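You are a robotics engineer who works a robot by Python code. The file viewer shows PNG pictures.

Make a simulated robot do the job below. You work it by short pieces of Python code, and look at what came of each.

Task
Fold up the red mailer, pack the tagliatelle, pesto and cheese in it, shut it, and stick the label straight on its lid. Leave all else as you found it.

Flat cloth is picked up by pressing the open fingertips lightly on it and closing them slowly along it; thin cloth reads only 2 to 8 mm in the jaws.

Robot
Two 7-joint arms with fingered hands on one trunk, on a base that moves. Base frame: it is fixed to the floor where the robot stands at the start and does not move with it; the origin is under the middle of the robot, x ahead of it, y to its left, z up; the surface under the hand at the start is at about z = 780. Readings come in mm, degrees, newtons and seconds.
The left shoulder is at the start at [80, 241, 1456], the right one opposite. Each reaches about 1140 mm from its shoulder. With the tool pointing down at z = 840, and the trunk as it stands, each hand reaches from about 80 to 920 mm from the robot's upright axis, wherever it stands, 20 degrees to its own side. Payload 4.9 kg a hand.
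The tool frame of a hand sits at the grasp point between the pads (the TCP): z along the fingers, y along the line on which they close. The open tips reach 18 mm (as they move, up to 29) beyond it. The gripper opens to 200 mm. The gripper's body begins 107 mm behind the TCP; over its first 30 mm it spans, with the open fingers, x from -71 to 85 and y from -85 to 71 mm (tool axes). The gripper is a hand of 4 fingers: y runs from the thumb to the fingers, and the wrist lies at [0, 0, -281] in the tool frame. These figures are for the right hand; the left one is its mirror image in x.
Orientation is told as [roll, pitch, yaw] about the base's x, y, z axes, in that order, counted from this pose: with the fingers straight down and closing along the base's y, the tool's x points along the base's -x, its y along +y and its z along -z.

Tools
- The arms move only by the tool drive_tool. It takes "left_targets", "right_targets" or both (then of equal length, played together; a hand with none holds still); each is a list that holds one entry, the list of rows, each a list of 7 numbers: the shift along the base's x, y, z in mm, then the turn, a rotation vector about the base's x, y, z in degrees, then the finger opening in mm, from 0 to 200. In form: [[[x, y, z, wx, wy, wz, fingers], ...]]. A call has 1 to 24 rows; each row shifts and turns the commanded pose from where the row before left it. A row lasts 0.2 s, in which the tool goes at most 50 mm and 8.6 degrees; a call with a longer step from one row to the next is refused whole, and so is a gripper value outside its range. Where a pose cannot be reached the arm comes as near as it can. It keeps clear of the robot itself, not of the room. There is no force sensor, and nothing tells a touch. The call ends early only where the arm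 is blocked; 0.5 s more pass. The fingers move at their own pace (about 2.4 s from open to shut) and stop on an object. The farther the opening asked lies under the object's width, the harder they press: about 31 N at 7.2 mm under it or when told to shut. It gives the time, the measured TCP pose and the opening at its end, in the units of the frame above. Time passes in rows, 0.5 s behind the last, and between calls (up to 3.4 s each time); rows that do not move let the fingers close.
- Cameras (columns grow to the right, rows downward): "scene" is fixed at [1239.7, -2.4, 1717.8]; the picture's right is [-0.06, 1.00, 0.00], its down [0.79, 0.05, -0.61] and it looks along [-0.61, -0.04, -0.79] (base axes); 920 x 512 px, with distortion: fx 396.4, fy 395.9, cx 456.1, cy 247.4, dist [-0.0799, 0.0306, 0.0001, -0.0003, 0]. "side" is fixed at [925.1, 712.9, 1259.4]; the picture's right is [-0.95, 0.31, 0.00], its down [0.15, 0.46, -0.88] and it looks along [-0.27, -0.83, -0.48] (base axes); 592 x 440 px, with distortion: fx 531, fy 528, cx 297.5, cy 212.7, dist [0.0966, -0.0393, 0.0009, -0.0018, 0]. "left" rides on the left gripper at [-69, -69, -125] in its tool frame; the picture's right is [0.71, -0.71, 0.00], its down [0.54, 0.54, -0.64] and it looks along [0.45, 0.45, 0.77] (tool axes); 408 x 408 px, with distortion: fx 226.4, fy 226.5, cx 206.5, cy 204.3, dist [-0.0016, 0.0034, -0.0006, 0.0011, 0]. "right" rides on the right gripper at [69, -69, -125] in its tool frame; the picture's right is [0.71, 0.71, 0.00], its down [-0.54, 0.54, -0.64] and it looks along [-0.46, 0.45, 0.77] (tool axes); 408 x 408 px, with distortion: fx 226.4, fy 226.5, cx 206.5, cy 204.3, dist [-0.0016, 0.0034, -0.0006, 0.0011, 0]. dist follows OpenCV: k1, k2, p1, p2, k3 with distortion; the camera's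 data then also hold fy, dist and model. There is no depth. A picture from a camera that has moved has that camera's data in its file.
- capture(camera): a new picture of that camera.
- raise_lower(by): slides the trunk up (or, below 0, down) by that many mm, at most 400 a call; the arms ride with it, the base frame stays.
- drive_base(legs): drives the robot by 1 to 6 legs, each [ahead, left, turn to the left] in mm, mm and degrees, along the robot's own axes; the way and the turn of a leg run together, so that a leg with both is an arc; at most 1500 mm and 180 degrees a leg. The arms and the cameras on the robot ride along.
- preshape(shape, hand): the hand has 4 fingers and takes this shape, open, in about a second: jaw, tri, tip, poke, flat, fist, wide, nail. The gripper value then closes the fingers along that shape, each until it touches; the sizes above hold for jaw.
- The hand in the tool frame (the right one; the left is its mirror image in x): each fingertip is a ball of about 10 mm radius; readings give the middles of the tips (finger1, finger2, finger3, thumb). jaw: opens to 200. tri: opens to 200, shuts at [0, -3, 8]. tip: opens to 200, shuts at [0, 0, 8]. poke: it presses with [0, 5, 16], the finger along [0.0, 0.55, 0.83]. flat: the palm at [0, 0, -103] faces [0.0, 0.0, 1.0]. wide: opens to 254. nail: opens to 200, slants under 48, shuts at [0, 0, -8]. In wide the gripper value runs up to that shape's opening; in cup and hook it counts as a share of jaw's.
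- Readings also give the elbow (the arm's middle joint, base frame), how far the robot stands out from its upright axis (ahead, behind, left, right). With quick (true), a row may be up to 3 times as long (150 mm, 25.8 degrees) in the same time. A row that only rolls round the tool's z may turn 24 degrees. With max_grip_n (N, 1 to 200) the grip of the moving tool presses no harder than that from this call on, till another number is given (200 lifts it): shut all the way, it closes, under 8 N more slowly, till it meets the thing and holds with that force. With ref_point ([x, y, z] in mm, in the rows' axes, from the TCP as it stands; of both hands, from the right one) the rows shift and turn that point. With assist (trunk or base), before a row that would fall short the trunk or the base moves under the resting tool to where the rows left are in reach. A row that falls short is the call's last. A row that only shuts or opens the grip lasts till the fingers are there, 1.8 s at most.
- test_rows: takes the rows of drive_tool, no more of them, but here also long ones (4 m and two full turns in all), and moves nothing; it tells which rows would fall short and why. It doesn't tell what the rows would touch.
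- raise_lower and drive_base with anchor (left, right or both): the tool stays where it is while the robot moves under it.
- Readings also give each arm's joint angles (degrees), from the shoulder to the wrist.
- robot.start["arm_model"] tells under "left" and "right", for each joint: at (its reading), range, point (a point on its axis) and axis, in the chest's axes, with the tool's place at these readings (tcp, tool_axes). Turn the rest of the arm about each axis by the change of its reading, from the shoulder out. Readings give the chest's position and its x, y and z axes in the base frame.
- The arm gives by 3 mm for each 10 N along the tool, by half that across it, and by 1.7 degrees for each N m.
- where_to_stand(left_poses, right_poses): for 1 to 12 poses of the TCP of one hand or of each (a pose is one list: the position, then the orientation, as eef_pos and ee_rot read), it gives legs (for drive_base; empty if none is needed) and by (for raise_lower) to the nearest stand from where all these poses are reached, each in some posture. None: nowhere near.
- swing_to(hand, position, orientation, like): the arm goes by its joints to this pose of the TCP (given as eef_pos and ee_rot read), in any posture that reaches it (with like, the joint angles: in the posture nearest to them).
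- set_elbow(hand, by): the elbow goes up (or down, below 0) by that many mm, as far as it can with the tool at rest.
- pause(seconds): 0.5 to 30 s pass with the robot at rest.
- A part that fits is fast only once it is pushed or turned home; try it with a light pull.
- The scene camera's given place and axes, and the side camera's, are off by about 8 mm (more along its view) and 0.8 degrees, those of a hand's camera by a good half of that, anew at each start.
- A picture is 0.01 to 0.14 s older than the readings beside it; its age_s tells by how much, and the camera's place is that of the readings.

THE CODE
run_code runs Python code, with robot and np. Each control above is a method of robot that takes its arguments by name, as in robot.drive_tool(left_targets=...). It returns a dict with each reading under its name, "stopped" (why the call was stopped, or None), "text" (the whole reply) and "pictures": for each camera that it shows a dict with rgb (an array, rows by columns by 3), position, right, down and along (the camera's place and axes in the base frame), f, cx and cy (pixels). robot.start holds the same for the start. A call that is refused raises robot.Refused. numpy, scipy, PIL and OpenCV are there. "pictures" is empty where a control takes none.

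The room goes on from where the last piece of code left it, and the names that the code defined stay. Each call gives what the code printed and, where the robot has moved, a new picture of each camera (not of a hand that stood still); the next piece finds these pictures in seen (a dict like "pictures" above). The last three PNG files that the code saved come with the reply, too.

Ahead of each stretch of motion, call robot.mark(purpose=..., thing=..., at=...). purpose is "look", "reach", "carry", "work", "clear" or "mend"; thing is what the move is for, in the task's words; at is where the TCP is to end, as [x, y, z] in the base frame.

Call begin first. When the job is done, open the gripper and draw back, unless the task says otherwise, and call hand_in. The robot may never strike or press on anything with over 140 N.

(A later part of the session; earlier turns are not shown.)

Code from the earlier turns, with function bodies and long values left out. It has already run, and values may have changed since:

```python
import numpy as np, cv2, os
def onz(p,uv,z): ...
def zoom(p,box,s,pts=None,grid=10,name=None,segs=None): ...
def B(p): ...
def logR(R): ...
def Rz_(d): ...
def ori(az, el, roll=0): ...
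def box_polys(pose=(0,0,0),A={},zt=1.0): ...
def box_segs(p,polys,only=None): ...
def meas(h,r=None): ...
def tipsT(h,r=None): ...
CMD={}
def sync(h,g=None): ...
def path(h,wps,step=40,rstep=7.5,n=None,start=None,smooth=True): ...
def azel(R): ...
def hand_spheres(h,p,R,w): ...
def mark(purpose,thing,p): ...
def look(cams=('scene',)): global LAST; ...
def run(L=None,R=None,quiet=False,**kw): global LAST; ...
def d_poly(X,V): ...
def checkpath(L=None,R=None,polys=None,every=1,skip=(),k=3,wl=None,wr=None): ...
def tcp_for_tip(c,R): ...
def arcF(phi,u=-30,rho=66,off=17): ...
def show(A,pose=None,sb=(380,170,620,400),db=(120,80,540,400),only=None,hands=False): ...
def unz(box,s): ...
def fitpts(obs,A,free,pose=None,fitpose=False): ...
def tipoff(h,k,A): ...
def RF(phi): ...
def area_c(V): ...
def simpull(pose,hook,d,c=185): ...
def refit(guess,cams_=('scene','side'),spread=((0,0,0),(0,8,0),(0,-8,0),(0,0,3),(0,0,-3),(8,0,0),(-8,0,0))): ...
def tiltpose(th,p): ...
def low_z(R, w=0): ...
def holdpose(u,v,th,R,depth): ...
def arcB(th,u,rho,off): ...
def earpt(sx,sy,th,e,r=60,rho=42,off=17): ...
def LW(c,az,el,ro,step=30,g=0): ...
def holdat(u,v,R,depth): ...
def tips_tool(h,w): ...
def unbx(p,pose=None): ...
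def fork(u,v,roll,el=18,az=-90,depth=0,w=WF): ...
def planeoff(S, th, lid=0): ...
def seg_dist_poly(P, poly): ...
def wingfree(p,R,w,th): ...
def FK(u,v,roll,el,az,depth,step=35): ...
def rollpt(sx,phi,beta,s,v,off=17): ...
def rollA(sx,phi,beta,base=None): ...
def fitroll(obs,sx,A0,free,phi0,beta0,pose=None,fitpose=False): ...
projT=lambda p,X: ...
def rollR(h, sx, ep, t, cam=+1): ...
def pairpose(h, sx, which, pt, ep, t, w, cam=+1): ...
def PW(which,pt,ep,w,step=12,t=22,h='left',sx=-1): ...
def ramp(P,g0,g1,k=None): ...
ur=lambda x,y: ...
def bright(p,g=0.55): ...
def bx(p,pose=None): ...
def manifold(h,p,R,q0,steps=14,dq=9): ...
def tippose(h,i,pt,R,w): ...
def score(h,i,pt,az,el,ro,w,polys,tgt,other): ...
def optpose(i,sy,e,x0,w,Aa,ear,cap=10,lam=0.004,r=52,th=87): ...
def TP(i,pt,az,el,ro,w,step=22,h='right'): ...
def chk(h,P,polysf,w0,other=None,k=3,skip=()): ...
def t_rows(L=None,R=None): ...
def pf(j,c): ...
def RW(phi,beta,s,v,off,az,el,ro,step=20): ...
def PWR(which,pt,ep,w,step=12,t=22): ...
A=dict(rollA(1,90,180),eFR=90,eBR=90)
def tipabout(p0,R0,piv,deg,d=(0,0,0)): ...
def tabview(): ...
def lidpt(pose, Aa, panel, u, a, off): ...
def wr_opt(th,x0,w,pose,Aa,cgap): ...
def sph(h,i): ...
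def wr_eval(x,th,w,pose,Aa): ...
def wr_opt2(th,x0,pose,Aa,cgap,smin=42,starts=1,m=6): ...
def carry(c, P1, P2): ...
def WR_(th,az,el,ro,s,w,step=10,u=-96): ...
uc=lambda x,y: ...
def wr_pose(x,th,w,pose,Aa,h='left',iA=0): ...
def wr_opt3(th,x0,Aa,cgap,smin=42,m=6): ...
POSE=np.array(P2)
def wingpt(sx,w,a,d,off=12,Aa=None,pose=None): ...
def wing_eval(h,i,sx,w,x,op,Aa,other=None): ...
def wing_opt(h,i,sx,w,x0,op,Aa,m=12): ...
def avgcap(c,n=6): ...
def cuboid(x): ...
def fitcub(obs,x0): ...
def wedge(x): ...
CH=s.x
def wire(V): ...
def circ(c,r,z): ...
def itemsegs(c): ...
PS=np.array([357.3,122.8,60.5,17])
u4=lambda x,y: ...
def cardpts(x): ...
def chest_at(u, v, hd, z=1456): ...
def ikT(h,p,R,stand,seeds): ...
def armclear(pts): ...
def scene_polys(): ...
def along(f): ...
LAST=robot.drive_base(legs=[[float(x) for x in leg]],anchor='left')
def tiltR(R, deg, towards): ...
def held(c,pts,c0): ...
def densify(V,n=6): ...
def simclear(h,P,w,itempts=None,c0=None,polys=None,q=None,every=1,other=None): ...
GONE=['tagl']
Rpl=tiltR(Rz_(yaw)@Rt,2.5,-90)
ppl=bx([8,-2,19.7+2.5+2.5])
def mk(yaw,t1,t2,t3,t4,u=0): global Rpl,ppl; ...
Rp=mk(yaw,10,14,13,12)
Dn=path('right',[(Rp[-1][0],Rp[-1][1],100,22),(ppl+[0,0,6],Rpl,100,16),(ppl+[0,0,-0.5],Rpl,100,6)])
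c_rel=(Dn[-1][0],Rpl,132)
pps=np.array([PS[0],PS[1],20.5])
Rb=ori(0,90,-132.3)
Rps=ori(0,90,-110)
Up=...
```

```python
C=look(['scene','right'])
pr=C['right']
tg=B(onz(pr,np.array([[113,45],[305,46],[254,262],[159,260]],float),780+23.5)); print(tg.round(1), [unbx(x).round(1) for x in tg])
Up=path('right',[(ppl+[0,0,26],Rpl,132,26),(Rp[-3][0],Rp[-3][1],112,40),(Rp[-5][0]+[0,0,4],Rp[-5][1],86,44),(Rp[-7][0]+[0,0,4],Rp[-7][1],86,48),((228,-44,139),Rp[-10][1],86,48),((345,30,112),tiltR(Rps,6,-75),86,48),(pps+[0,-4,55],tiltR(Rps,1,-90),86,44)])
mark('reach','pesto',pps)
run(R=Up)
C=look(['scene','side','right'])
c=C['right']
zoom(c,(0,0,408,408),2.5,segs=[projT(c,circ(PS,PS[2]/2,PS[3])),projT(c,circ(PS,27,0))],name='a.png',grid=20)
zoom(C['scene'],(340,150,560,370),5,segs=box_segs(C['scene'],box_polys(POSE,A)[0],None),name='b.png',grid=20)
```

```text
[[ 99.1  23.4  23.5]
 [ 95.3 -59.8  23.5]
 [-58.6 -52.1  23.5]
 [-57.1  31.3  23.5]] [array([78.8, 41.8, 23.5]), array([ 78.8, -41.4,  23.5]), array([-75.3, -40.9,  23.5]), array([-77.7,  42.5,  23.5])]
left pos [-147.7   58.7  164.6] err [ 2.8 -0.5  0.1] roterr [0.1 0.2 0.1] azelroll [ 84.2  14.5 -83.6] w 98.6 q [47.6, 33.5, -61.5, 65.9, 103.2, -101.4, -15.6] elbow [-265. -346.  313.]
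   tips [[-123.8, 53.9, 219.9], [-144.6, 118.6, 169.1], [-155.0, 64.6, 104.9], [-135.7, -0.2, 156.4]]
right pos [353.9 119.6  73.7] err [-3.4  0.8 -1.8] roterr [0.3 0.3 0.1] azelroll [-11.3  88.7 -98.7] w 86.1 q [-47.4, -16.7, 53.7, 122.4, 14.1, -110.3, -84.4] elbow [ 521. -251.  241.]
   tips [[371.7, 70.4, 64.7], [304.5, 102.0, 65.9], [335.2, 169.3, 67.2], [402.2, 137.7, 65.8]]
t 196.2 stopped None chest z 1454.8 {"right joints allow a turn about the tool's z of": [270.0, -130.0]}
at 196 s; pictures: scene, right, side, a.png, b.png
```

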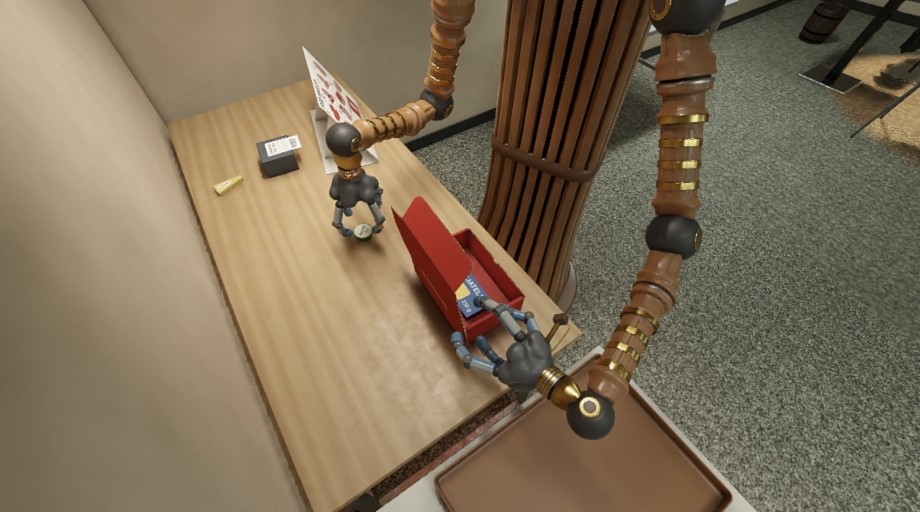

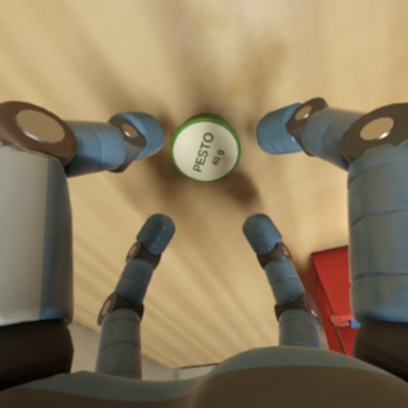

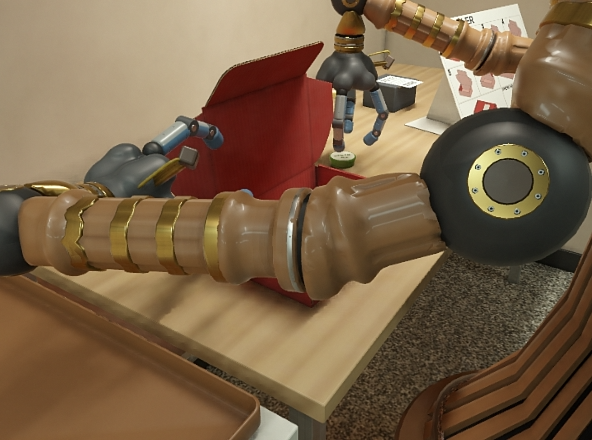

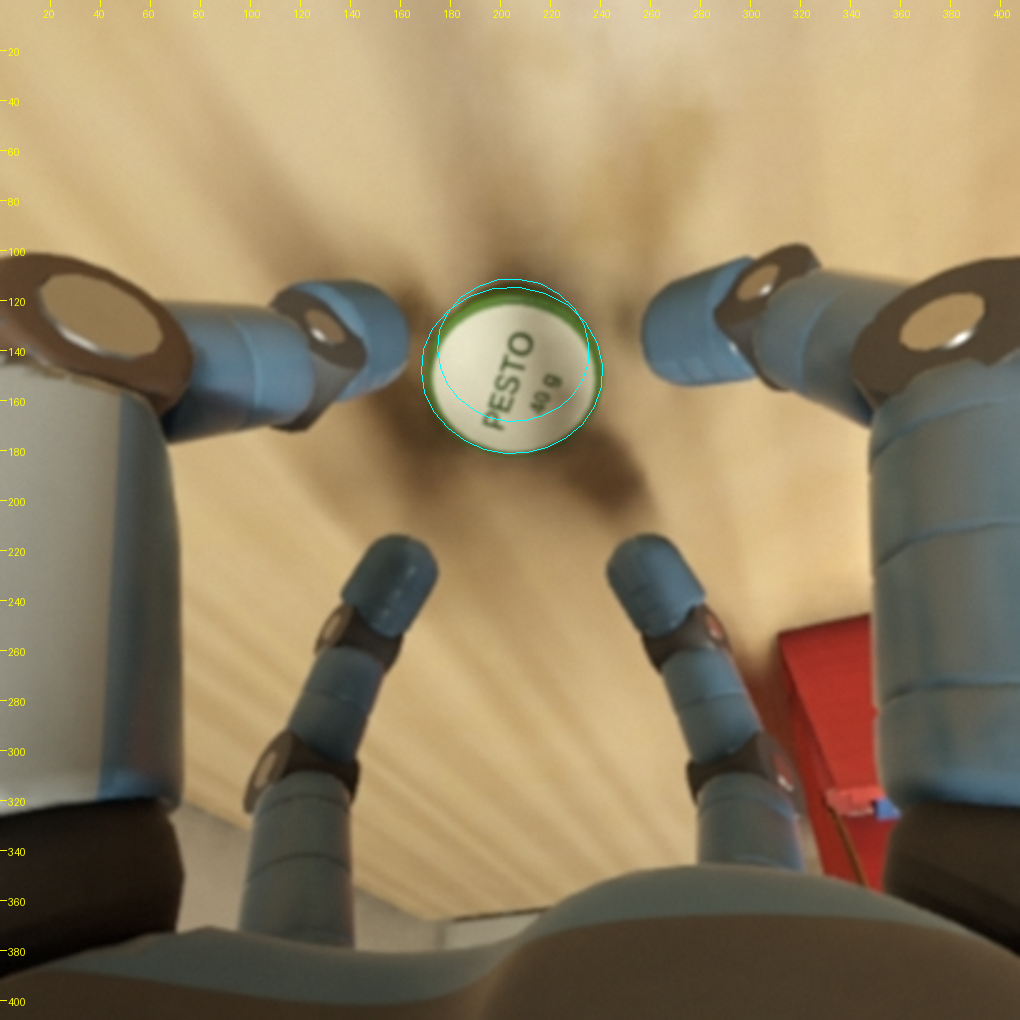

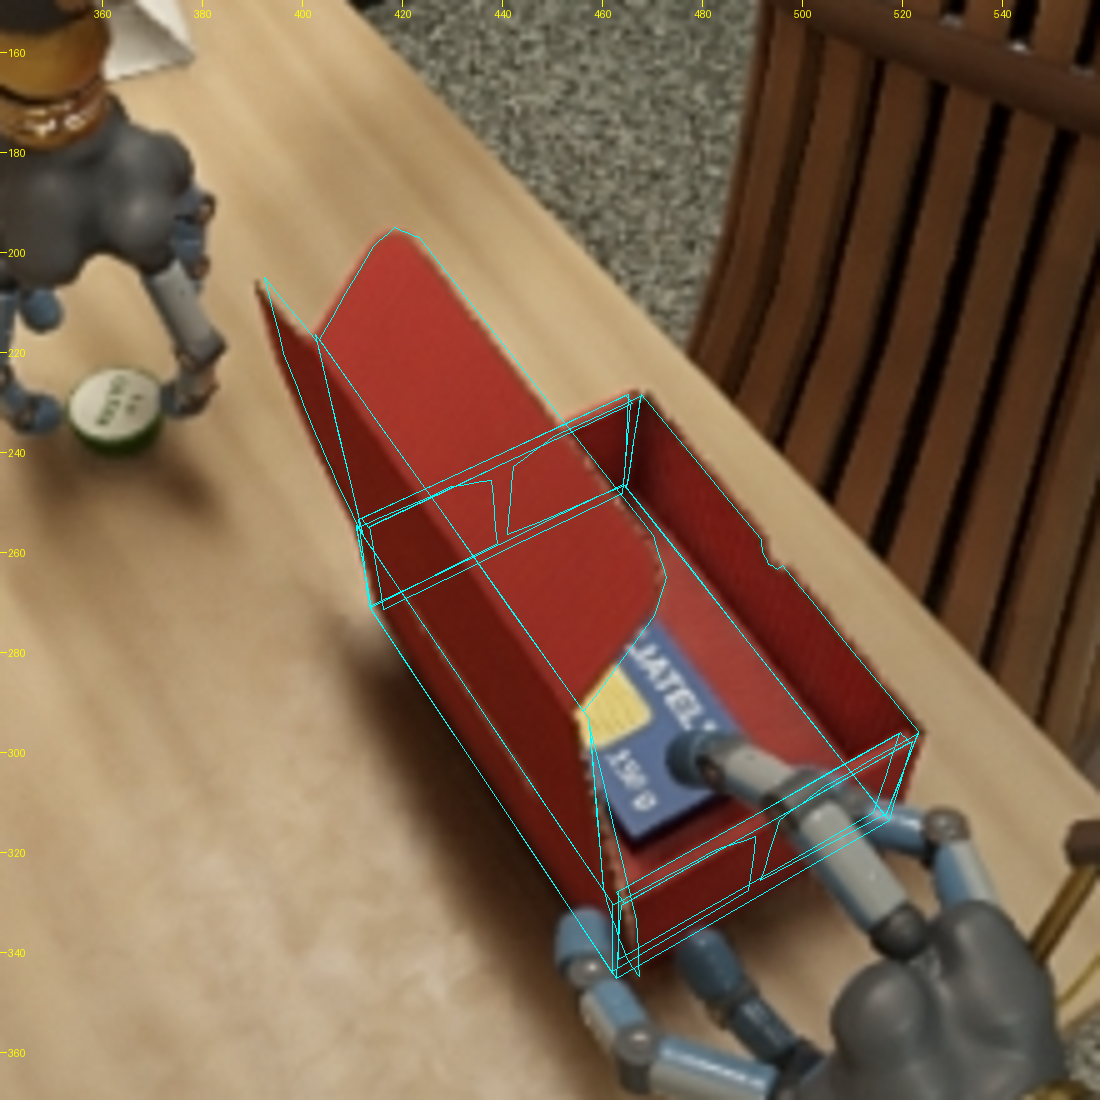

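```python
e=meas('right')[0]-CMD['right'][0]; print(e)
P=path('right',[(pps-e+[0,0,14],Rps,80,22),(pps-e+[0,0,0.5],Rps,72,12)])
mark('reach','pesto',pps)
run(R=P,quiet=True)
print(meas('right')[0], tipsT('right').round(1).tolist())
run(R=[(CMD['right'][0],Rps,46)],max_grip_n=12)
C=look(['right'])
c=C['right']
zoom(c,(0,0,408,408),2.5,segs=[projT(c,circ(PS,PS[2]/2,PS[3])),projT(c,circ(PS,27,0))],name='a.png',grid=20)
```

```text
[-3.44  0.78 -1.8 ]
[356.79 124.41  20.1 ] [[372.9, 81.6, 12.5], [314.1, 108.3, 12.2], [341.7, 166.5, 12.0], [398.3, 140.2, 11.6]]
left pos [-147.5   58.7  164.4] err [ 3.  -0.4 -0.1] roterr [0.1 0.1 0.2] azelroll [ 84.1  14.4 -83.6] w 98.6 q [47.5, 33.5, -61.5, 65.9, 103.2, -101.4, -15.7] elbow [-265. -346.  313.]
   tips [[-123.8, 54.0, 219.8], [-144.6, 118.6, 168.8], [-154.8, 64.5, 104.6], [-135.5, -0.2, 156.3]]
right pos [357.1 123.9  19.7] err [-3.7  1.9 -3.1] roterr [0.1 0.4 0.1] azelroll [-76.4  89.6 -33.7] w 59.2 q [-48.2, -18.0, 52.8, 115.2, 15.0, -103.3, -84.2] elbow [ 529. -255.  244.]
   tips [[369.6, 89.4, 12.7], [321.7, 111.3, 13.0], [344.1, 158.0, 11.8], [392.2, 136.8, 12.0]]
t 198.7 stopped None chest z 1454.8 {"right joints allow a turn about the tool's z of": [270.0, -130.0]}
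at 199 s; pictures: scene, right, side, a.png
```

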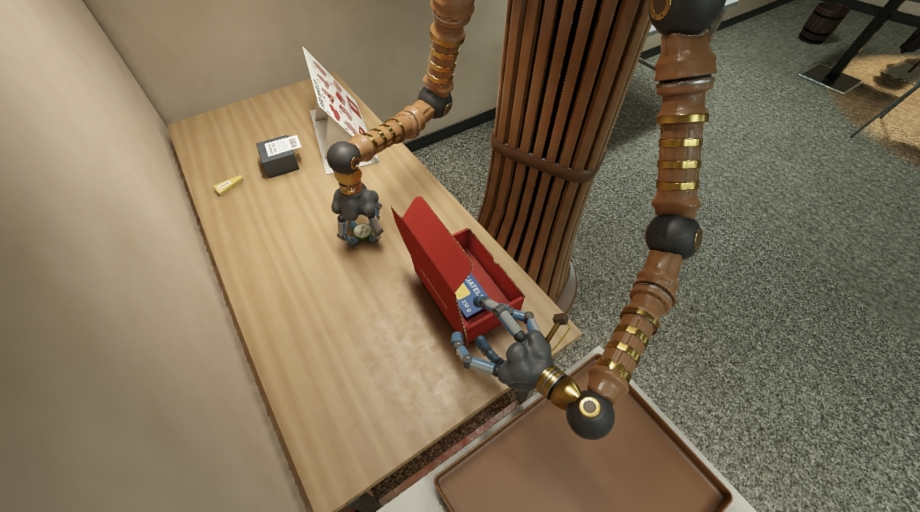

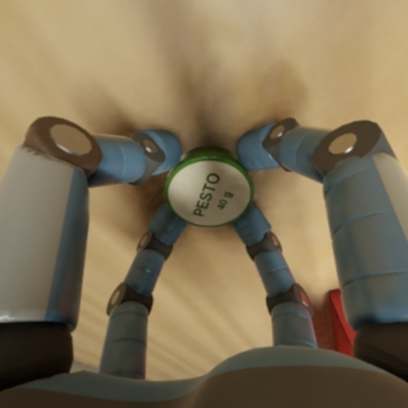

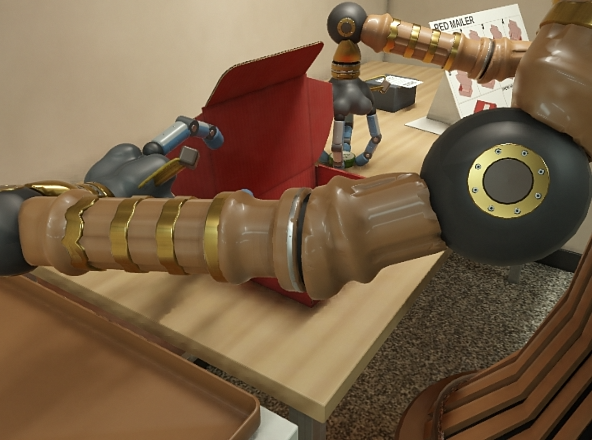

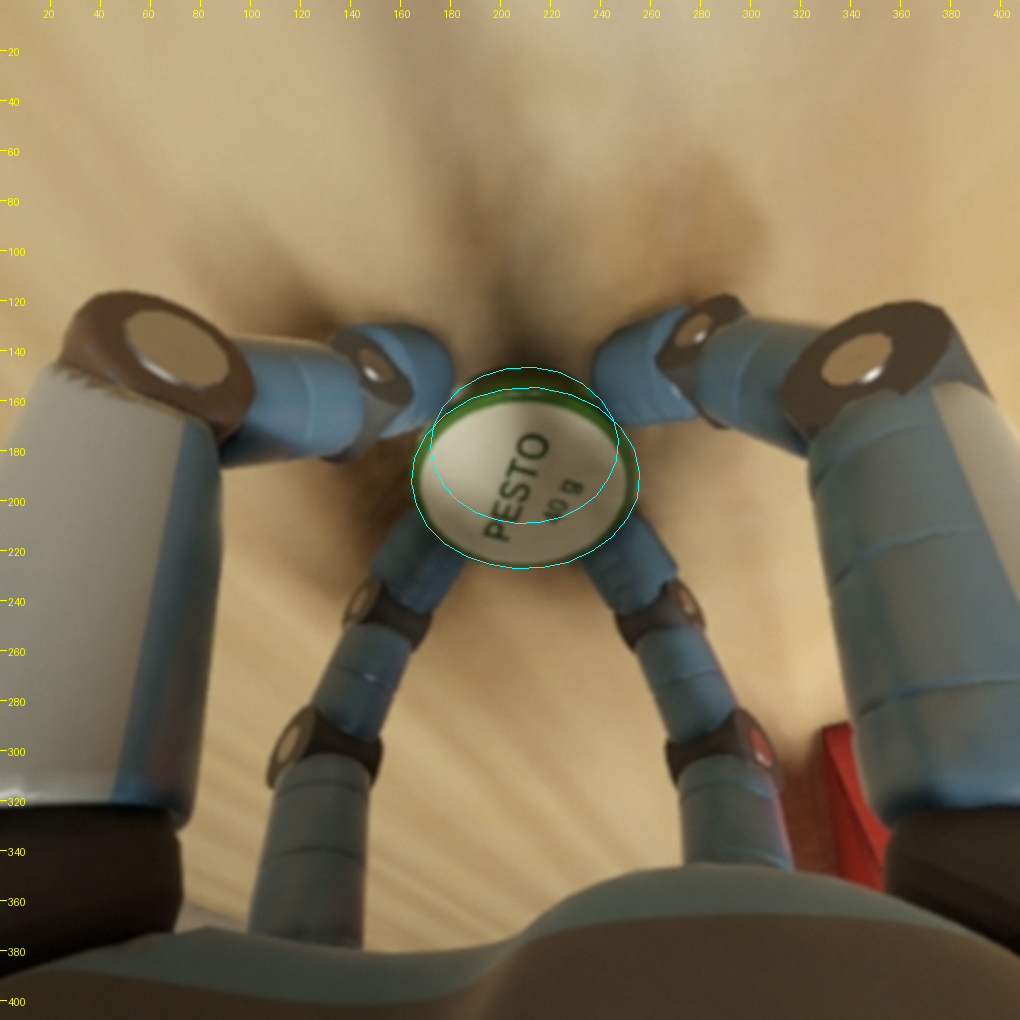

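```python
sync('right',46); c0=CMD['right']
GONE.append('pesto') if isinstance(GONE,list) else GONE.add('pesto')
pespts=np.r_[circ(PS,30,0),circ(PS,30,17)]
pq=bx([-42,-4,45]); Rq=tiltR(Rb,4,-90)
SLh=hand_spheres('left',*meas('left'),98.6)
Cq=path('right',[(c0[0]+[0,-2,30],Rps,46,24),((345,30,112),tiltR(Rps,6,-75),46,46),((228,-42,136),Rp[-10][1],46,48),(Rp[-7][0]+[0,0,0],Rp[-7][1],46,48),(bx([-20,-10,122]),tiltR(Rb,12,-80),46,44),(pq+[0,-2,40],tiltR(Rb,7,-90),46,34),(pq+[0,0,8],Rq,46,20),(pq,Rq,46,8)])
simclear('right',Cq,59,pespts,c0,other=SLh)
t_rows(R=Cq)
```

```text
0 [357, 123, 40] [('table', 21), ('wR', 79)] item (20, 'z') arm (120, 'wR') [-51, -17, 56, 117, 15, -107, -84] 0 [527, -247, 241]
1 [357, 114, 62] [('table', 43), ('wR', 70)] item (42, 'z') arm (130, 'wR') [-51, -19, 55, 121, 16, -108, -81] 0 [541, -250, 245]
2 [353, 79, 88] [('wR', 60), ('table', 67)] item (66, 'z') arm (143, 'wR') [-48, -25, 48, 129, 18, -108, -75] 0 [575, -272, 257]
3 [347, 38, 108] [('wR', 70), ('table', 86)] item (86, 'z') arm (163, 'wR') [-44, -29, 40, 136, 18, -107, -70] 0 [601, -299, 270]
4 [333, 10, 120] [('wR', 74), ('table', 96)] item (96, 'z') arm (179, 'wR') [-41, -32, 34, 141, 16, -105, -70] 0 [613, -318, 278]
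5 [298, -18, 129] [('wR', 45), ('R', 103)] item (90, 'wR') arm (174, 'tuck') [-42, -33, 28, 144, 13, -104, -70] 0 [617, -321, 281]
6 [255, -38, 135] [('wR', 42), ('bR', 73)] item (80, 'R') arm (163, 'tuck') [-45, -32, 23, 145, 9, -104, -69] 0 [609, -309, 275]
7 [215, -42, 136] [('bR', 44), ('R', 44)] item (48, 'R') arm (145, 'tuck') [-48, -28, 21, 143, 6, -104, -69] 0 [587, -291, 263]
8 [174, -38, 136] [('bR', 32), ('iR', 32)] item (29, 'R') arm (120, 'tuck') [-51, -23, 21, 140, 5, -107, -69] 0 [547, -272, 247]
9 [131, -33, 136] [('bR', 24), ('R', 24)] item (24, 'R') arm (99, 'tuck') [-54, -17, 21, 136, 3, -109, -69] 0 [504, -258, 235]
10 [91, -30, 135] [('bR', 32), ('iR', 32)] item (35, 'bR') arm (86, 'tuck') [-56, -11, 21, 132, 0, -110, -70] 0 [460, -248, 229]
11 [48, -27, 132] [('tuck', 41), ('F', 51)] item (58, 'F') arm (87, 'tuck') [-58, -5, 20, 126, -5, -112, -71] 0 [411, -241, 226]
12 [11, -25, 126] [('tuck', 46), ('F', 47)] item (56, 'F') arm (88, 'tuck') [-59, 1, 19, 120, -10, -112, -71] 0 [369, -238, 228]
13 [-12, -22, 113] [('F', 41), ('tuck', 46)] item (56, 'F') arm (76, 'tuck') [-59, 4, 19, 114, -11, -112, -72] 0 [342, -235, 232]
14 [-24, -19, 84] [('iL', 31), ('bL', 31)] item (52, 'bL') arm (47, 'tuck') [-58, 6, 20, 108, -9, -110, -72] 0 [328, -232, 235]
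15 [-24, -17, 65] [('bL', 26), ('iL', 26)] item (40, 'base') arm (32, 'tuck') [-57, 6, 20, 106, -7, -109, -72] 0 [330, -231, 234]
16 [-24, -17, 51] [('iL', 21), ('bL', 21)] item (27, 'base') arm (21, 'tuck') [-57, 6, 20, 104, -6, -107, -72] 0 [330, -230, 234]
17 [-24, -17, 45] [('iL', 19), ('bL', 19)] item (21, 'base') arm (20, 'tuck') [-57, 6, 20, 103, -6, -106, -72] 0 [332, -230, 234]
18 rows: every row is in reach
at 199 s; pictures: scene, side
```

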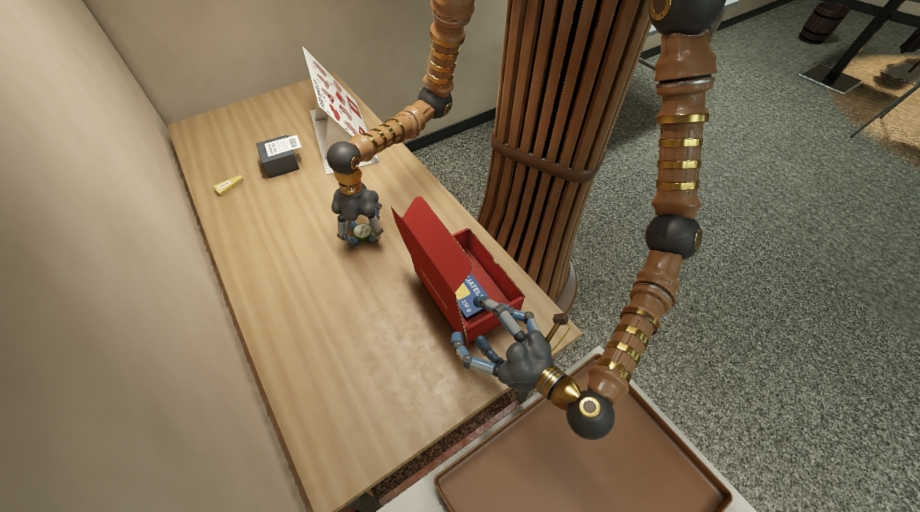

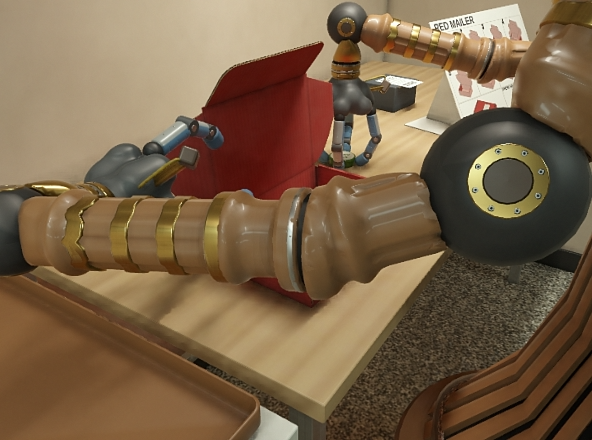

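```python
mark('carry','pesto',pq)
run(R=Cq[:-1],quiet=True)
p,R=meas('right'); print(p, azel(R), LAST['right_gripper_width'], held((p,R),pespts,c0)[:,2].min())
dz=held((p,R),pespts,c0)[:,2].min()-23.3
if 0<dz<14:
    run(R=[(CMD['right'][0]-[0,0,dz],Rq,46)])
C=look(['right'])
c=C['right']
TGB=np.array([bx([a,b,23.5]) for a,b in((79,42),(79,-41),(-77,-41),(-77,42),(79,42))])
zoom(c,(0,0,408,408),2.5,segs=[projT(c,held(meas('right'),pespts[25:],c0)),projT(c,TGB)],name='a.png',grid=20)
```

```text
[-20.73 -16.65  52.2 ] [   3.6   85.8 -135.9] 57.7 30.261078043765643
left pos [-148.2   58.4  164.4] err [ 2.3 -0.7 -0.1] roterr [0.1 0.1 0.1] azelroll [ 84.2  14.4 -83.6] w 98.6 q [47.6, 33.4, -61.6, 66.1, 103.1, -101.4, -15.6] elbow [-267. -347.  312.]
   tips [[-124.5, 53.7, 219.8], [-145.2, 118.4, 168.9], [-155.5, 64.3, 104.6], [-136.3, -0.4, 156.2]]
right pos [-21.1 -17.9  46.1] err [ 2.6 -1.1  1.6] roterr [-0.1 -0.1  0. ] azelroll [   1.6   86.1 -133.9] w 57.7 q [-55.2, 4.7, 18.3, 104.4, -5.2, -106.8, -71.5] elbow [ 340. -227.  233.]
   tips [[3.2, -44.0, 37.9], [-48.2, -41.9, 37.3], [-45.5, 8.7, 41.3], [5.2, 6.8, 40.8]]
t 203.2 stopped None chest z 1455.9 {"right joints allow a turn about the tool's z of": [240.0, -100.0]}
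at 203 s; pictures: scene, right, side, a.png
```

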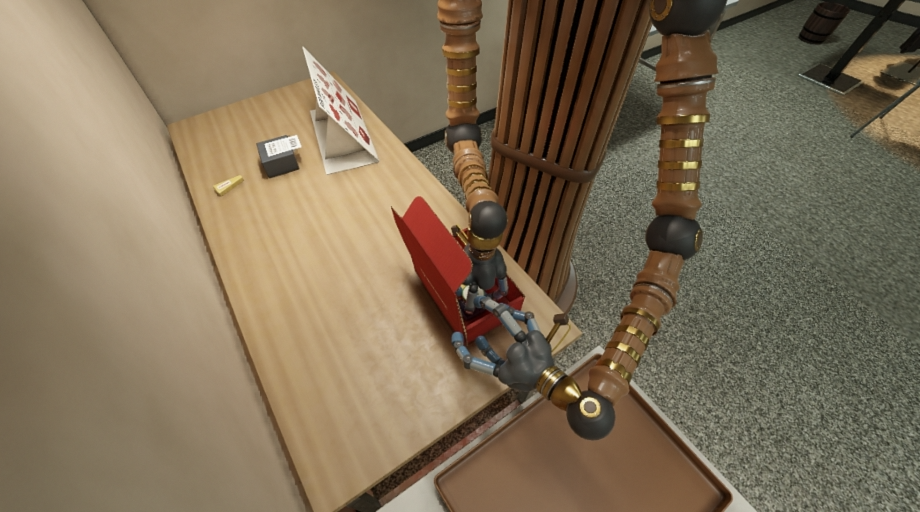

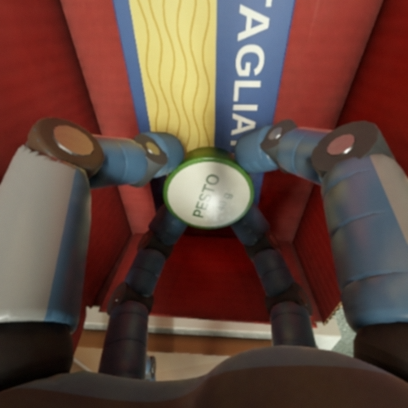

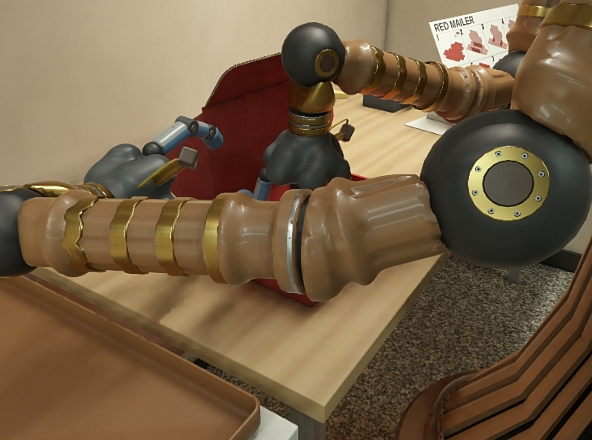

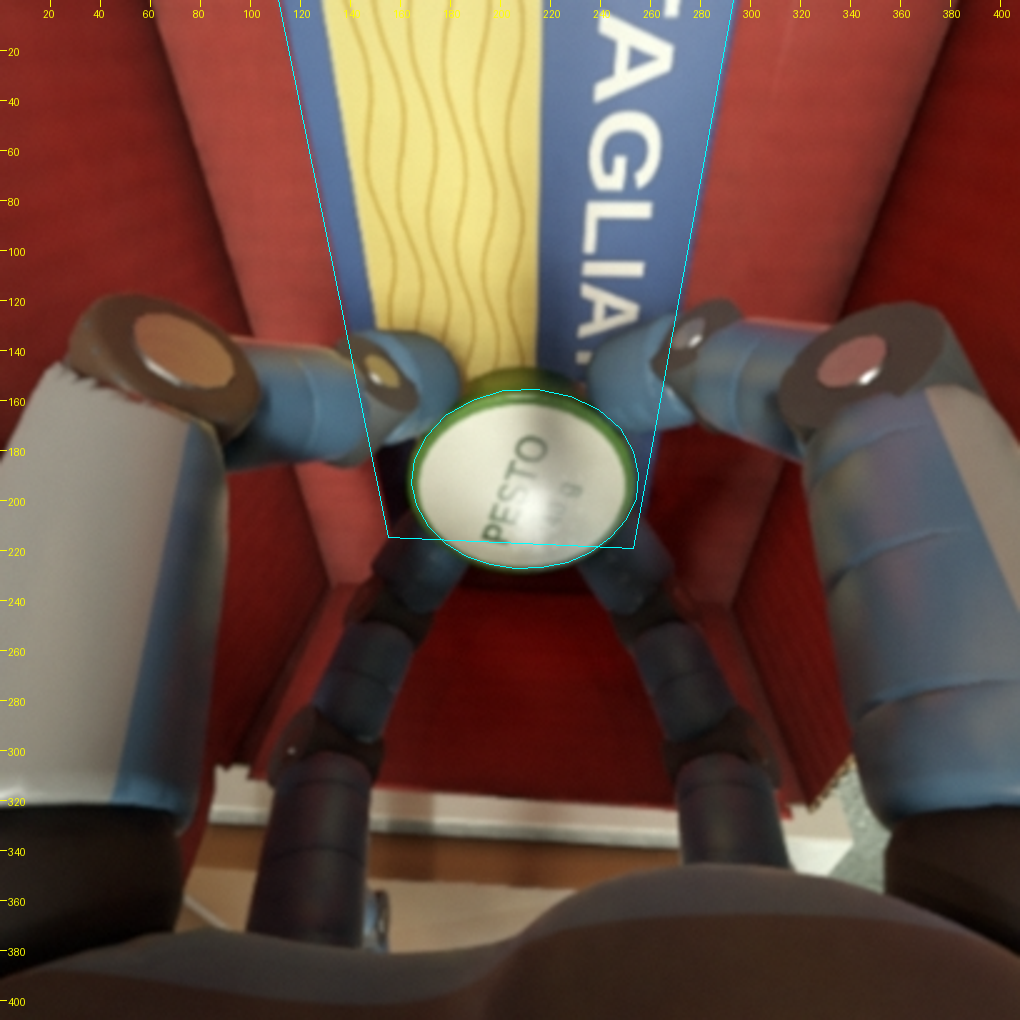

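```python
sync('right',46)
Rc0=ori(0,90,-132.3-14.3); Rc=tiltR(Rc0,6,-98)
# grasp point: toward the wide end, near the centre of mass
chd=Rz_(CH[2])@[0,1,0]
com=CH[3]*( (CH[4]+2*CH[5])/(3*(CH[4]+CH[5])) -0.5); print('com',com)
pc=np.array([CH[0],CH[1],0])+chd*6; 
pch=pc+[0,0,12.5]-8*Rc[:,2]; print(pch, (tips_tool('right',62)@Rc.T+pch).round(1))
p0=CMD['right'][0]
c_rel=(p0,Rq,76)
Uc=path('right',[(p0+[0,0,24],tiltR(Rb,5,-90),76,24),(bx([-20,-10,118]),tiltR(Rb,12,-80),76,44),(Rp[-7][0]+[0,0,2],Rp[-7][1],76,48),((228,-42,136),Rp[-10][1],76,48),((360,25,122),tiltR(ori(0,90,-122),9,-70),76,48),((580,250,108),tiltR(ori(0,90,-135),6,-90),84,48),((740,375,88),Rc,84,48),(pch+[-4,-4,48],Rc,84,40)],start=c_rel)
simclear('right',Uc,76,other=SLh)
t_rows(R=Uc[:24])
```

```text
com 8.221865329225349
[811.62 417.27  20.46] [[846.  395.6  10.7]
 [789.2 384.1   8.6]
 [777.5 440.6  14.3]
 [834.3 452.1  16.4]]
0 [-21, -18, 68] [('F', 24), ('bL', 25)] item  arm (31, 'tuck') [-55, 6, 18, 106, -6, -109, -72] 0 [332, -228, 235]
1 [-10, -22, 108] [('F', 34), ('lid', 44)] item  arm (72, 'tuck') [-57, 3, 17, 114, -10, -111, -71] 0 [347, -233, 232]
2 [17, -26, 126] [('F', 43), ('tuck', 45)] item  arm (87, 'tuck') [-57, -1, 17, 121, -9, -112, -71] 0 [379, -237, 229]
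3 [64, -28, 135] [('tuck', 38), ('bR', 46)] item  arm (88, 'tuck') [-55, -7, 19, 128, -4, -111, -70] 0 [429, -243, 228]
4 [112, -31, 137] [('iR', 23), ('bR', 23)] item  arm (92, 'tuck') [-54, -14, 20, 134, 2, -109, -70] 0 [483, -253, 233]
5 [156, -36, 137] [('bR', 38), ('R', 38)] item  arm (111, 'tuck') [-52, -20, 21, 139, 4, -108, -69] 0 [529, -265, 243]
6 [200, -41, 136] [('R', 35), ('bR', 35)] item  arm (136, 'tuck') [-49, -26, 21, 142, 6, -105, -69] 0 [575, -283, 259]
7 [242, -41, 135] [('wR', 45), ('bR', 58)] item  arm (160, 'tuck') [-46, -32, 22, 145, 8, -103, -69] 0 [609, -303, 276]
8 [283, -26, 132] [('wR', 35), ('R', 90)] item  arm (174, 'tuck') [-44, -35, 25, 145, 11, -102, -73] 0 [626, -317, 287]
9 [322, -2, 126] [('wR', 54), ('table', 100)] item  arm (188, 'tuck') [-42, -35, 31, 143, 15, -101, -77] 0 [632, -324, 291]
10 [359, 24, 122] [('wR', 90), ('table', 96)] item  arm (193, 'wR') [-41, -35, 37, 141, 18, -102, -80] 0 [634, -323, 292]
11 [393, 50, 120] [('table', 94), ('wR', 117)] item  arm (205, 'wR') [-41, -35, 44, 138, 22, -102, -87] 0 [636, -318, 293]
12 [424, 80, 118] [('table', 93), ('cardface', 107)] item  arm (183, 'cardface') [-44, -34, 52, 135, 25, -102, -93] 0 [637, -305, 291]
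13 [454, 112, 116] [('cardface', 80), ('table', 92)] item  arm (152, 'cardface') [-47, -33, 60, 130, 28, -102, -99] 0 [637, -285, 289]
14 [483, 146, 114] [('cardface', 66), ('table', 91)] item  arm (122, 'cardface') [-53, -32, 68, 125, 30, -102, -105] 0 [638, -261, 289]
15 [513, 180, 113] [('cardface', 74), ('table', 90)] item  arm (95, 'cardface') [-59, -32, 77, 120, 31, -102, -110] 0 [641, -235, 291]
16 [543, 214, 111] [('table', 88), ('cardface', 100)] item  arm (73, 'cardface') [-65, -32, 85, 114, 33, -101, -115] 0 [648, -209, 297]
17 [574, 245, 108] [('table', 86), ('cardface', 117)] item  arm (52, 'cardface') [-71, -34, 92, 108, 34, -100, -120] 0 [656, -184, 307]
18 [607, 274, 106] [('table', 83), ('disp', 103)] item  arm (40, 'cardface') [-76, -36, 98, 101, 36, -98, -125] 0 [667, -161, 320]
19 [642, 303, 102] [('disp', 69), ('table', 80)] item  arm (38, 'cardface') [-80, -39, 102, 94, 38, -95, -131] 0 [680, -137, 336]
20 [678, 331, 98] [('disp', 37), ('table', 75)] item  arm (43, 'cardface') [-84, -43, 105, 86, 41, -91, -136] 0 [693, -112, 356]
21 [713, 357, 93] [('disp', 31), ('cheese', 67)] item  arm (55, 'cardface') [-87, -47, 106, 78, 44, -87, -141] 0 [704, -87, 379]
22 [746, 379, 87] [('disp', 48), ('cheese', 51)] item  arm (68, 'cardface') [-91, -51, 106, 69, 47, -83, -147] 0 [711, -62, 402]
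23 [777, 397, 79] [('cheese', 42), ('disp', 48)] item  arm (83, 'cardface') [-94, -54, 107, 60, 50, -79, -151] 0 [711, -37, 423]
24 [808, 413, 68] [('cheese', 29), ('table', 45)] item  arm (101, 'cardface') [-99, -57, 107, 48, 55, -74, -156] 0 [706, -7, 445]
24 rows: every row is in reach
at 203 s; pictures: scene, side
```

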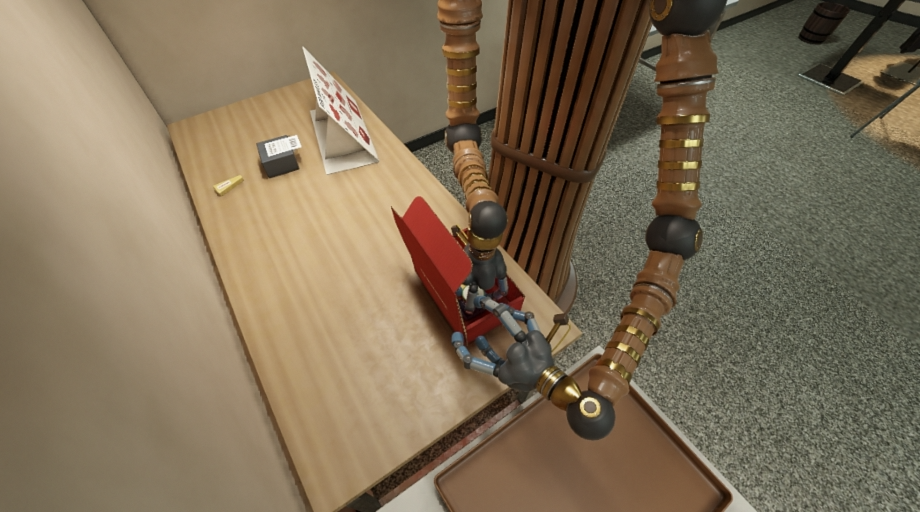

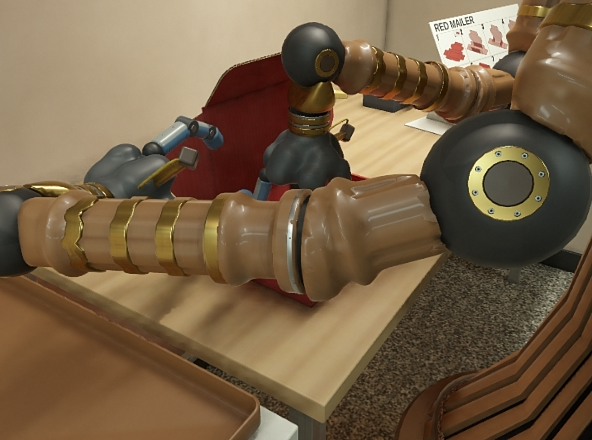

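```python
Rc0=ori(0,90,-132.3-14.3+90); Rc=tiltR(Rc0,5,-105)
pch=pc+[0,0,13]-8*Rc[:,2]; print(pch, (tips_tool('right',40)@Rc.T+pch).round(1))
Uc=path('right',[(p0+[0,0,24],tiltR(Rb,5,-90),76,24),(bx([-20,-10,118]),tiltR(Rb,12,-80),76,44),(Rp[-7][0]+[0,0,2],Rp[-7][1],76,48),((228,-42,136),Rp[-10][1],76,48),((355,30,126),tiltR(ori(0,90,-108),9,-75),76,48),((540,265,122),tiltR(ori(0,90,-78),5,-100),84,48),((725,390,92),Rc,84,48),(pch+[-4,-3,46],Rc,84,40)],start=c_rel)
simclear('right',Uc+[(pch,Rc,70)],76,other=SLh)
t_rows(R=Uc[:24])
```

```text
[811.56 417.43  20.97] [[795.3 393.2  10.5]
 [786.7 434.6  13.8]
 [828.2 443.   15.5]
 [836.8 401.6  12.2]]
0 [-21, -18, 68] [('F', 24), ('iL', 25)] item  arm (31, 'tuck') [-55, 6, 18, 106, -6, -109, -72] 0 [332, -228, 235]
1 [-9, -22, 109] [('F', 34), ('lid', 44)] item  arm (73, 'tuck') [-57, 3, 17, 114, -10, -111, -71] 0 [348, -233, 232]
2 [19, -26, 126] [('F', 43), ('tuck', 45)] item  arm (87, 'tuck') [-57, -1, 17, 121, -9, -112, -71] 0 [380, -237, 229]
3 [67, -28, 135] [('tuck', 38), ('iR', 44)] item  arm (87, 'tuck') [-55, -7, 19, 129, -3, -111, -70] 0 [432, -243, 228]
4 [114, -32, 137] [('bR', 23), ('iR', 23)] item  arm (93, 'tuck') [-53, -14, 20, 135, 2, -109, -70] 0 [486, -254, 234]
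5 [160, -37, 137] [('bR', 38), ('iR', 38)] item  arm (113, 'tuck') [-52, -21, 21, 139, 4, -107, -69] 0 [533, -267, 244]
6 [204, -41, 136] [('R', 36), ('bR', 36)] item  arm (139, 'tuck') [-49, -27, 21, 143, 6, -105, -69] 0 [579, -285, 261]
7 [246, -40, 135] [('wR', 42), ('R', 61)] item  arm (162, 'tuck') [-46, -32, 21, 145, 8, -103, -68] 0 [610, -306, 277]
8 [287, -22, 132] [('wR', 36), ('bR', 91)] item  arm (174, 'tuck') [-42, -34, 25, 145, 11, -102, -68] 0 [620, -321, 284]
9 [326, 6, 128] [('wR', 67), ('table', 101)] item  arm (185, 'tuck') [-39, -34, 31, 143, 14, -103, -69] 0 [617, -327, 284]
10 [360, 34, 126] [('wR', 81), ('table', 100)] item  arm (191, 'wR') [-38, -32, 37, 140, 17, -105, -69] 0 [611, -323, 280]
11 [391, 65, 125] [('wR', 88), ('table', 100)] item  arm (201, 'wR') [-39, -30, 44, 137, 19, -106, -71] 0 [601, -313, 274]
12 [418, 100, 124] [('table', 100), ('wR', 111)] item  arm (189, 'cardface') [-42, -27, 53, 133, 21, -107, -72] 0 [588, -292, 265]
13 [444, 138, 124] [('table', 100), ('cardface', 116)] item  arm (163, 'cardface') [-47, -23, 64, 128, 21, -109, -73] 0 [572, -264, 257]
14 [469, 177, 124] [('table', 100), ('cardface', 101)] item  arm (140, 'cardface') [-57, -19, 78, 122, 19, -110, -75] 0 [554, -232, 251]
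15 [495, 214, 123] [('cardface', 92), ('table', 100)] item  arm (118, 'cardface') [-71, -18, 95, 116, 19, -111, -75] 0 [548, -198, 252]
16 [523, 249, 123] [('cardface', 90), ('table', 100)] item  arm (92, 'cardface') [-82, -21, 107, 110, 21, -110, -72] 0 [563, -166, 263]
17 [555, 278, 121] [('cardface', 95), ('table', 98)] item  arm (67, 'cardface') [-87, -25, 113, 104, 23, -108, -69] 0 [586, -141, 279]
18 [590, 307, 117] [('table', 95), ('cardface', 108)] item  arm (46, 'cardface') [-90, -29, 117, 97, 26, -105, -67] 0 [606, -118, 295]
19 [628, 335, 112] [('disp', 82), ('table', 89)] item  arm (35, 'cardface') [-93, -33, 119, 90, 28, -101, -65] 0 [625, -96, 314]
20 [666, 360, 104] [('disp', 61), ('table', 82)] item  arm (32, 'cardface') [-95, -38, 121, 82, 31, -97, -63] 0 [642, -75, 336]
21 [704, 381, 97] [('disp', 58), ('cheese', 68)] item  arm (41, 'cardface') [-97, -42, 122, 74, 34, -92, -62] 0 [657, -55, 357]
22 [739, 395, 89] [('cheese', 53), ('disp', 65)] item  arm (54, 'cardface') [-99, -45, 123, 65, 36, -88, -62] 0 [667, -38, 378]
23 [774, 407, 78] [('cheese', 43), ('table', 56)] item  arm (67, 'cardface') [-101, -49, 123, 57, 39, -84, -66] 0 [675, -19, 399]
24 [808, 414, 67] [('cheese', 29), ('table', 45)] item  arm (84, 'cardface') [-103, -53, 122, 47, 42, -79, -70] 0 [679, 2, 422]
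25 [812, 417, 21] [('cheese', -17), ('table', -1)] item  arm (87, 'cardface') [-107, -55, 118, 34, 48, -70, -73] 1 [664, 27, 434]
24 rows: every row is in reach
at 203 s; pictures: scene, side
```

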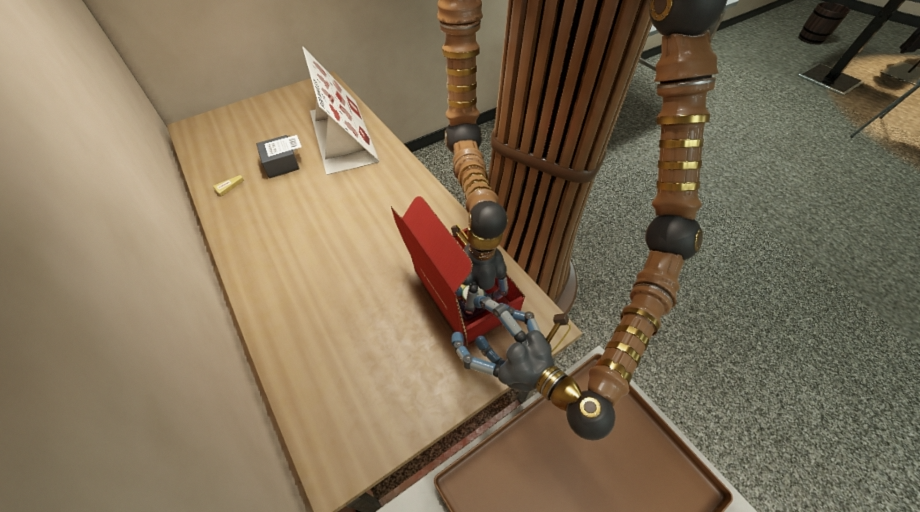

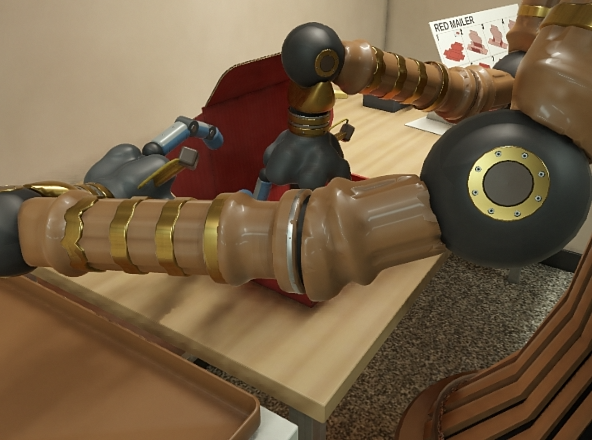

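```python
Uc=path('right',[(p0+[0,0,24],tiltR(Rb,5,-90),76,24),(bx([-20,-10,118]),tiltR(Rb,12,-80),76,44),(Rp[-7][0]+[0,0,2],Rp[-7][1],76,48),((228,-42,136),Rp[-10][1],76,48),((358,30,132),tiltR(ori(0,90,-108),9,-75),76,48),((555,260,150),tiltR(ori(0,90,-78),5,-100),80,48),((735,388,116),Rc,80,48),(pch+[-4,-3,46],Rc,80,42)],start=c_rel)
simclear('right',Uc,76,other=SLh,every=2)
mark('clear','pesto',p0)
run(R=[c_rel],quiet=True)
mark('reach','cheese',pch)
run(R=Uc[:16])
print(len(Uc)); simclear('right',Uc[16:]+[(pch,Rc,70)],80)
```

```text
0 [-21, -18, 68] [('F', 24), ('iL', 25)] item  arm (31, 'tuck') [-55, 6, 18, 106, -6, -109, -72] 0 [332, -228, 235]
2 [19, -26, 126] [('F', 43), ('tuck', 45)] item  arm (87, 'tuck') [-57, -1, 17, 121, -9, -112, -71] 0 [381, -237, 229]
4 [115, -32, 137] [('bR', 23), ('iR', 23)] item  arm (93, 'tuck') [-53, -14, 20, 135, 2, -109, -70] 0 [486, -254, 234]
6 [205, -41, 136] [('bR', 36), ('R', 36)] item  arm (139, 'tuck') [-49, -27, 21, 143, 6, -105, -69] 0 [579, -285, 261]
8 [288, -22, 134] [('wR', 37), ('R', 93)] item  arm (176, 'tuck') [-42, -34, 25, 145, 11, -103, -68] 0 [620, -321, 284]
10 [362, 33, 132] [('wR', 83), ('table', 106)] item  arm (197, 'wR') [-39, -32, 38, 141, 17, -105, -69] 0 [613, -322, 281]
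12 [423, 96, 136] [('table', 111), ('wR', 116)] item  arm (189, 'cardface') [-43, -28, 55, 135, 22, -108, -71] 0 [597, -291, 269]
14 [478, 170, 144] [('cardface', 92), ('table', 120)] item  arm (136, 'cardface') [-59, -23, 79, 125, 24, -112, -72] 0 [585, -230, 263]
16 [534, 240, 150] [('cardface', 76), ('table', 127)] item  arm (88, 'cardface') [-78, -26, 103, 113, 26, -111, -69] 0 [597, -167, 277]
18 [601, 300, 147] [('cardface', 98), ('disp', 121)] item  arm (53, 'cardface') [-89, -31, 116, 100, 28, -108, -66] 0 [620, -120, 302]
20 [676, 355, 133] [('disp', 71), ('table', 110)] item  arm (42, 'cardface') [-94, -38, 123, 85, 31, -100, -64] 0 [649, -77, 339]
22 [746, 393, 112] [('disp', 71), ('cheese', 76)] item  arm (60, 'cardface') [-98, -45, 125, 68, 35, -91, -63] 0 [671, -40, 379]
24 [808, 414, 67] [('cheese', 29), ('table', 45)] item  arm (82, 'cardface') [-103, -52, 124, 47, 41, -79, -71] 0 [676, 2, 420]
left pos [-148.3   58.8  164.3] err [ 2.2 -0.3 -0.2] roterr [0.1 0.2 0.2] azelroll [ 84.1  14.5 -83.6] w 98.6 q [47.6, 33.5, -61.5, 65.9, 103.1, -101.4, -15.7] elbow [-265. -349.  312.]
   tips [[-124.5, 54.1, 219.6], [-145.4, 118.7, 168.8], [-155.7, 64.7, 104.6], [-136.3, -0.0, 156.1]]
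right pos [508.9 208.4 150.2] err [3.7 2.4 2.9] roterr [ 0.2 -0.  -0.1] azelroll [  3.   83.8 -88.2] w 79.4 q [-69.3, -20.9, 94.9, 120.0, 22.4, -113.5, -74.0] elbow [ 570. -199.  258.]
   tips [[505.2, 159.4, 136.8], [459.6, 213.2, 142.0], [513.6, 257.9, 147.3], [558.6, 204.9, 142.2]]
t 208.2 stopped None chest z 1455.9 {"right joints allow a turn about the tool's z of": [250.0, -130.0]}
25
0 [534, 240, 150] [('cardface', 76), ('table', 126)] item  arm (92, 'cardface') [-80, -23, 107, 113, 23, -113, -72] 0 [581, -166, 269]
1 [566, 270, 150] [('cardface', 83), ('table', 127)] item  arm (69, 'cardface') [-86, -26, 114, 107, 25, -111, -69] 0 [598, -141, 283]
2 [601, 300, 147] [('cardface', 98), ('disp', 120)] item  arm (53, 'cardface') [-90, -30, 119, 100, 27, -108, -68] 0 [613, -119, 298]
3 [639, 328, 141] [('disp', 89), ('table', 118)] item  arm (43, 'cardface') [-93, -34, 122, 93, 28, -105, -66] 0 [630, -97, 316]
4 [676, 355, 133] [('disp', 69), ('table', 110)] item  arm (41, 'cardface') [-95, -38, 124, 85, 30, -101, -64] 0 [645, -76, 336]
5 [712, 377, 123] [('disp', 66), ('cheese', 90)] item  arm (49, 'cardface') [-97, -41, 125, 76, 32, -96, -63] 0 [659, -57, 357]
6 [746, 393, 112] [('disp', 70), ('cheese', 76)] item  arm (58, 'cardface') [-99, -45, 126, 68, 34, -92, -63] 0 [669, -39, 377]
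7 [778, 406, 92] [('cheese', 56), ('disp', 59)] item  arm (68, 'cardface') [-101, -48, 126, 58, 37, -86, -67] 0 [675, -21, 396]
8 [808, 414, 67] [('cheese', 28), ('table', 44)] item  arm (81, 'cardface') [-104, -52, 125, 47, 40, -79, -71] 0 [676, 2, 418]
9 [812, 417, 21] [('cheese', -17), ('table', -2)] item  arm (86, 'cardface') [-107, -55, 118, 34, 48, -70, -73] 2 [666, 26, 434]
at 208 s; pictures: scene, right, side
```

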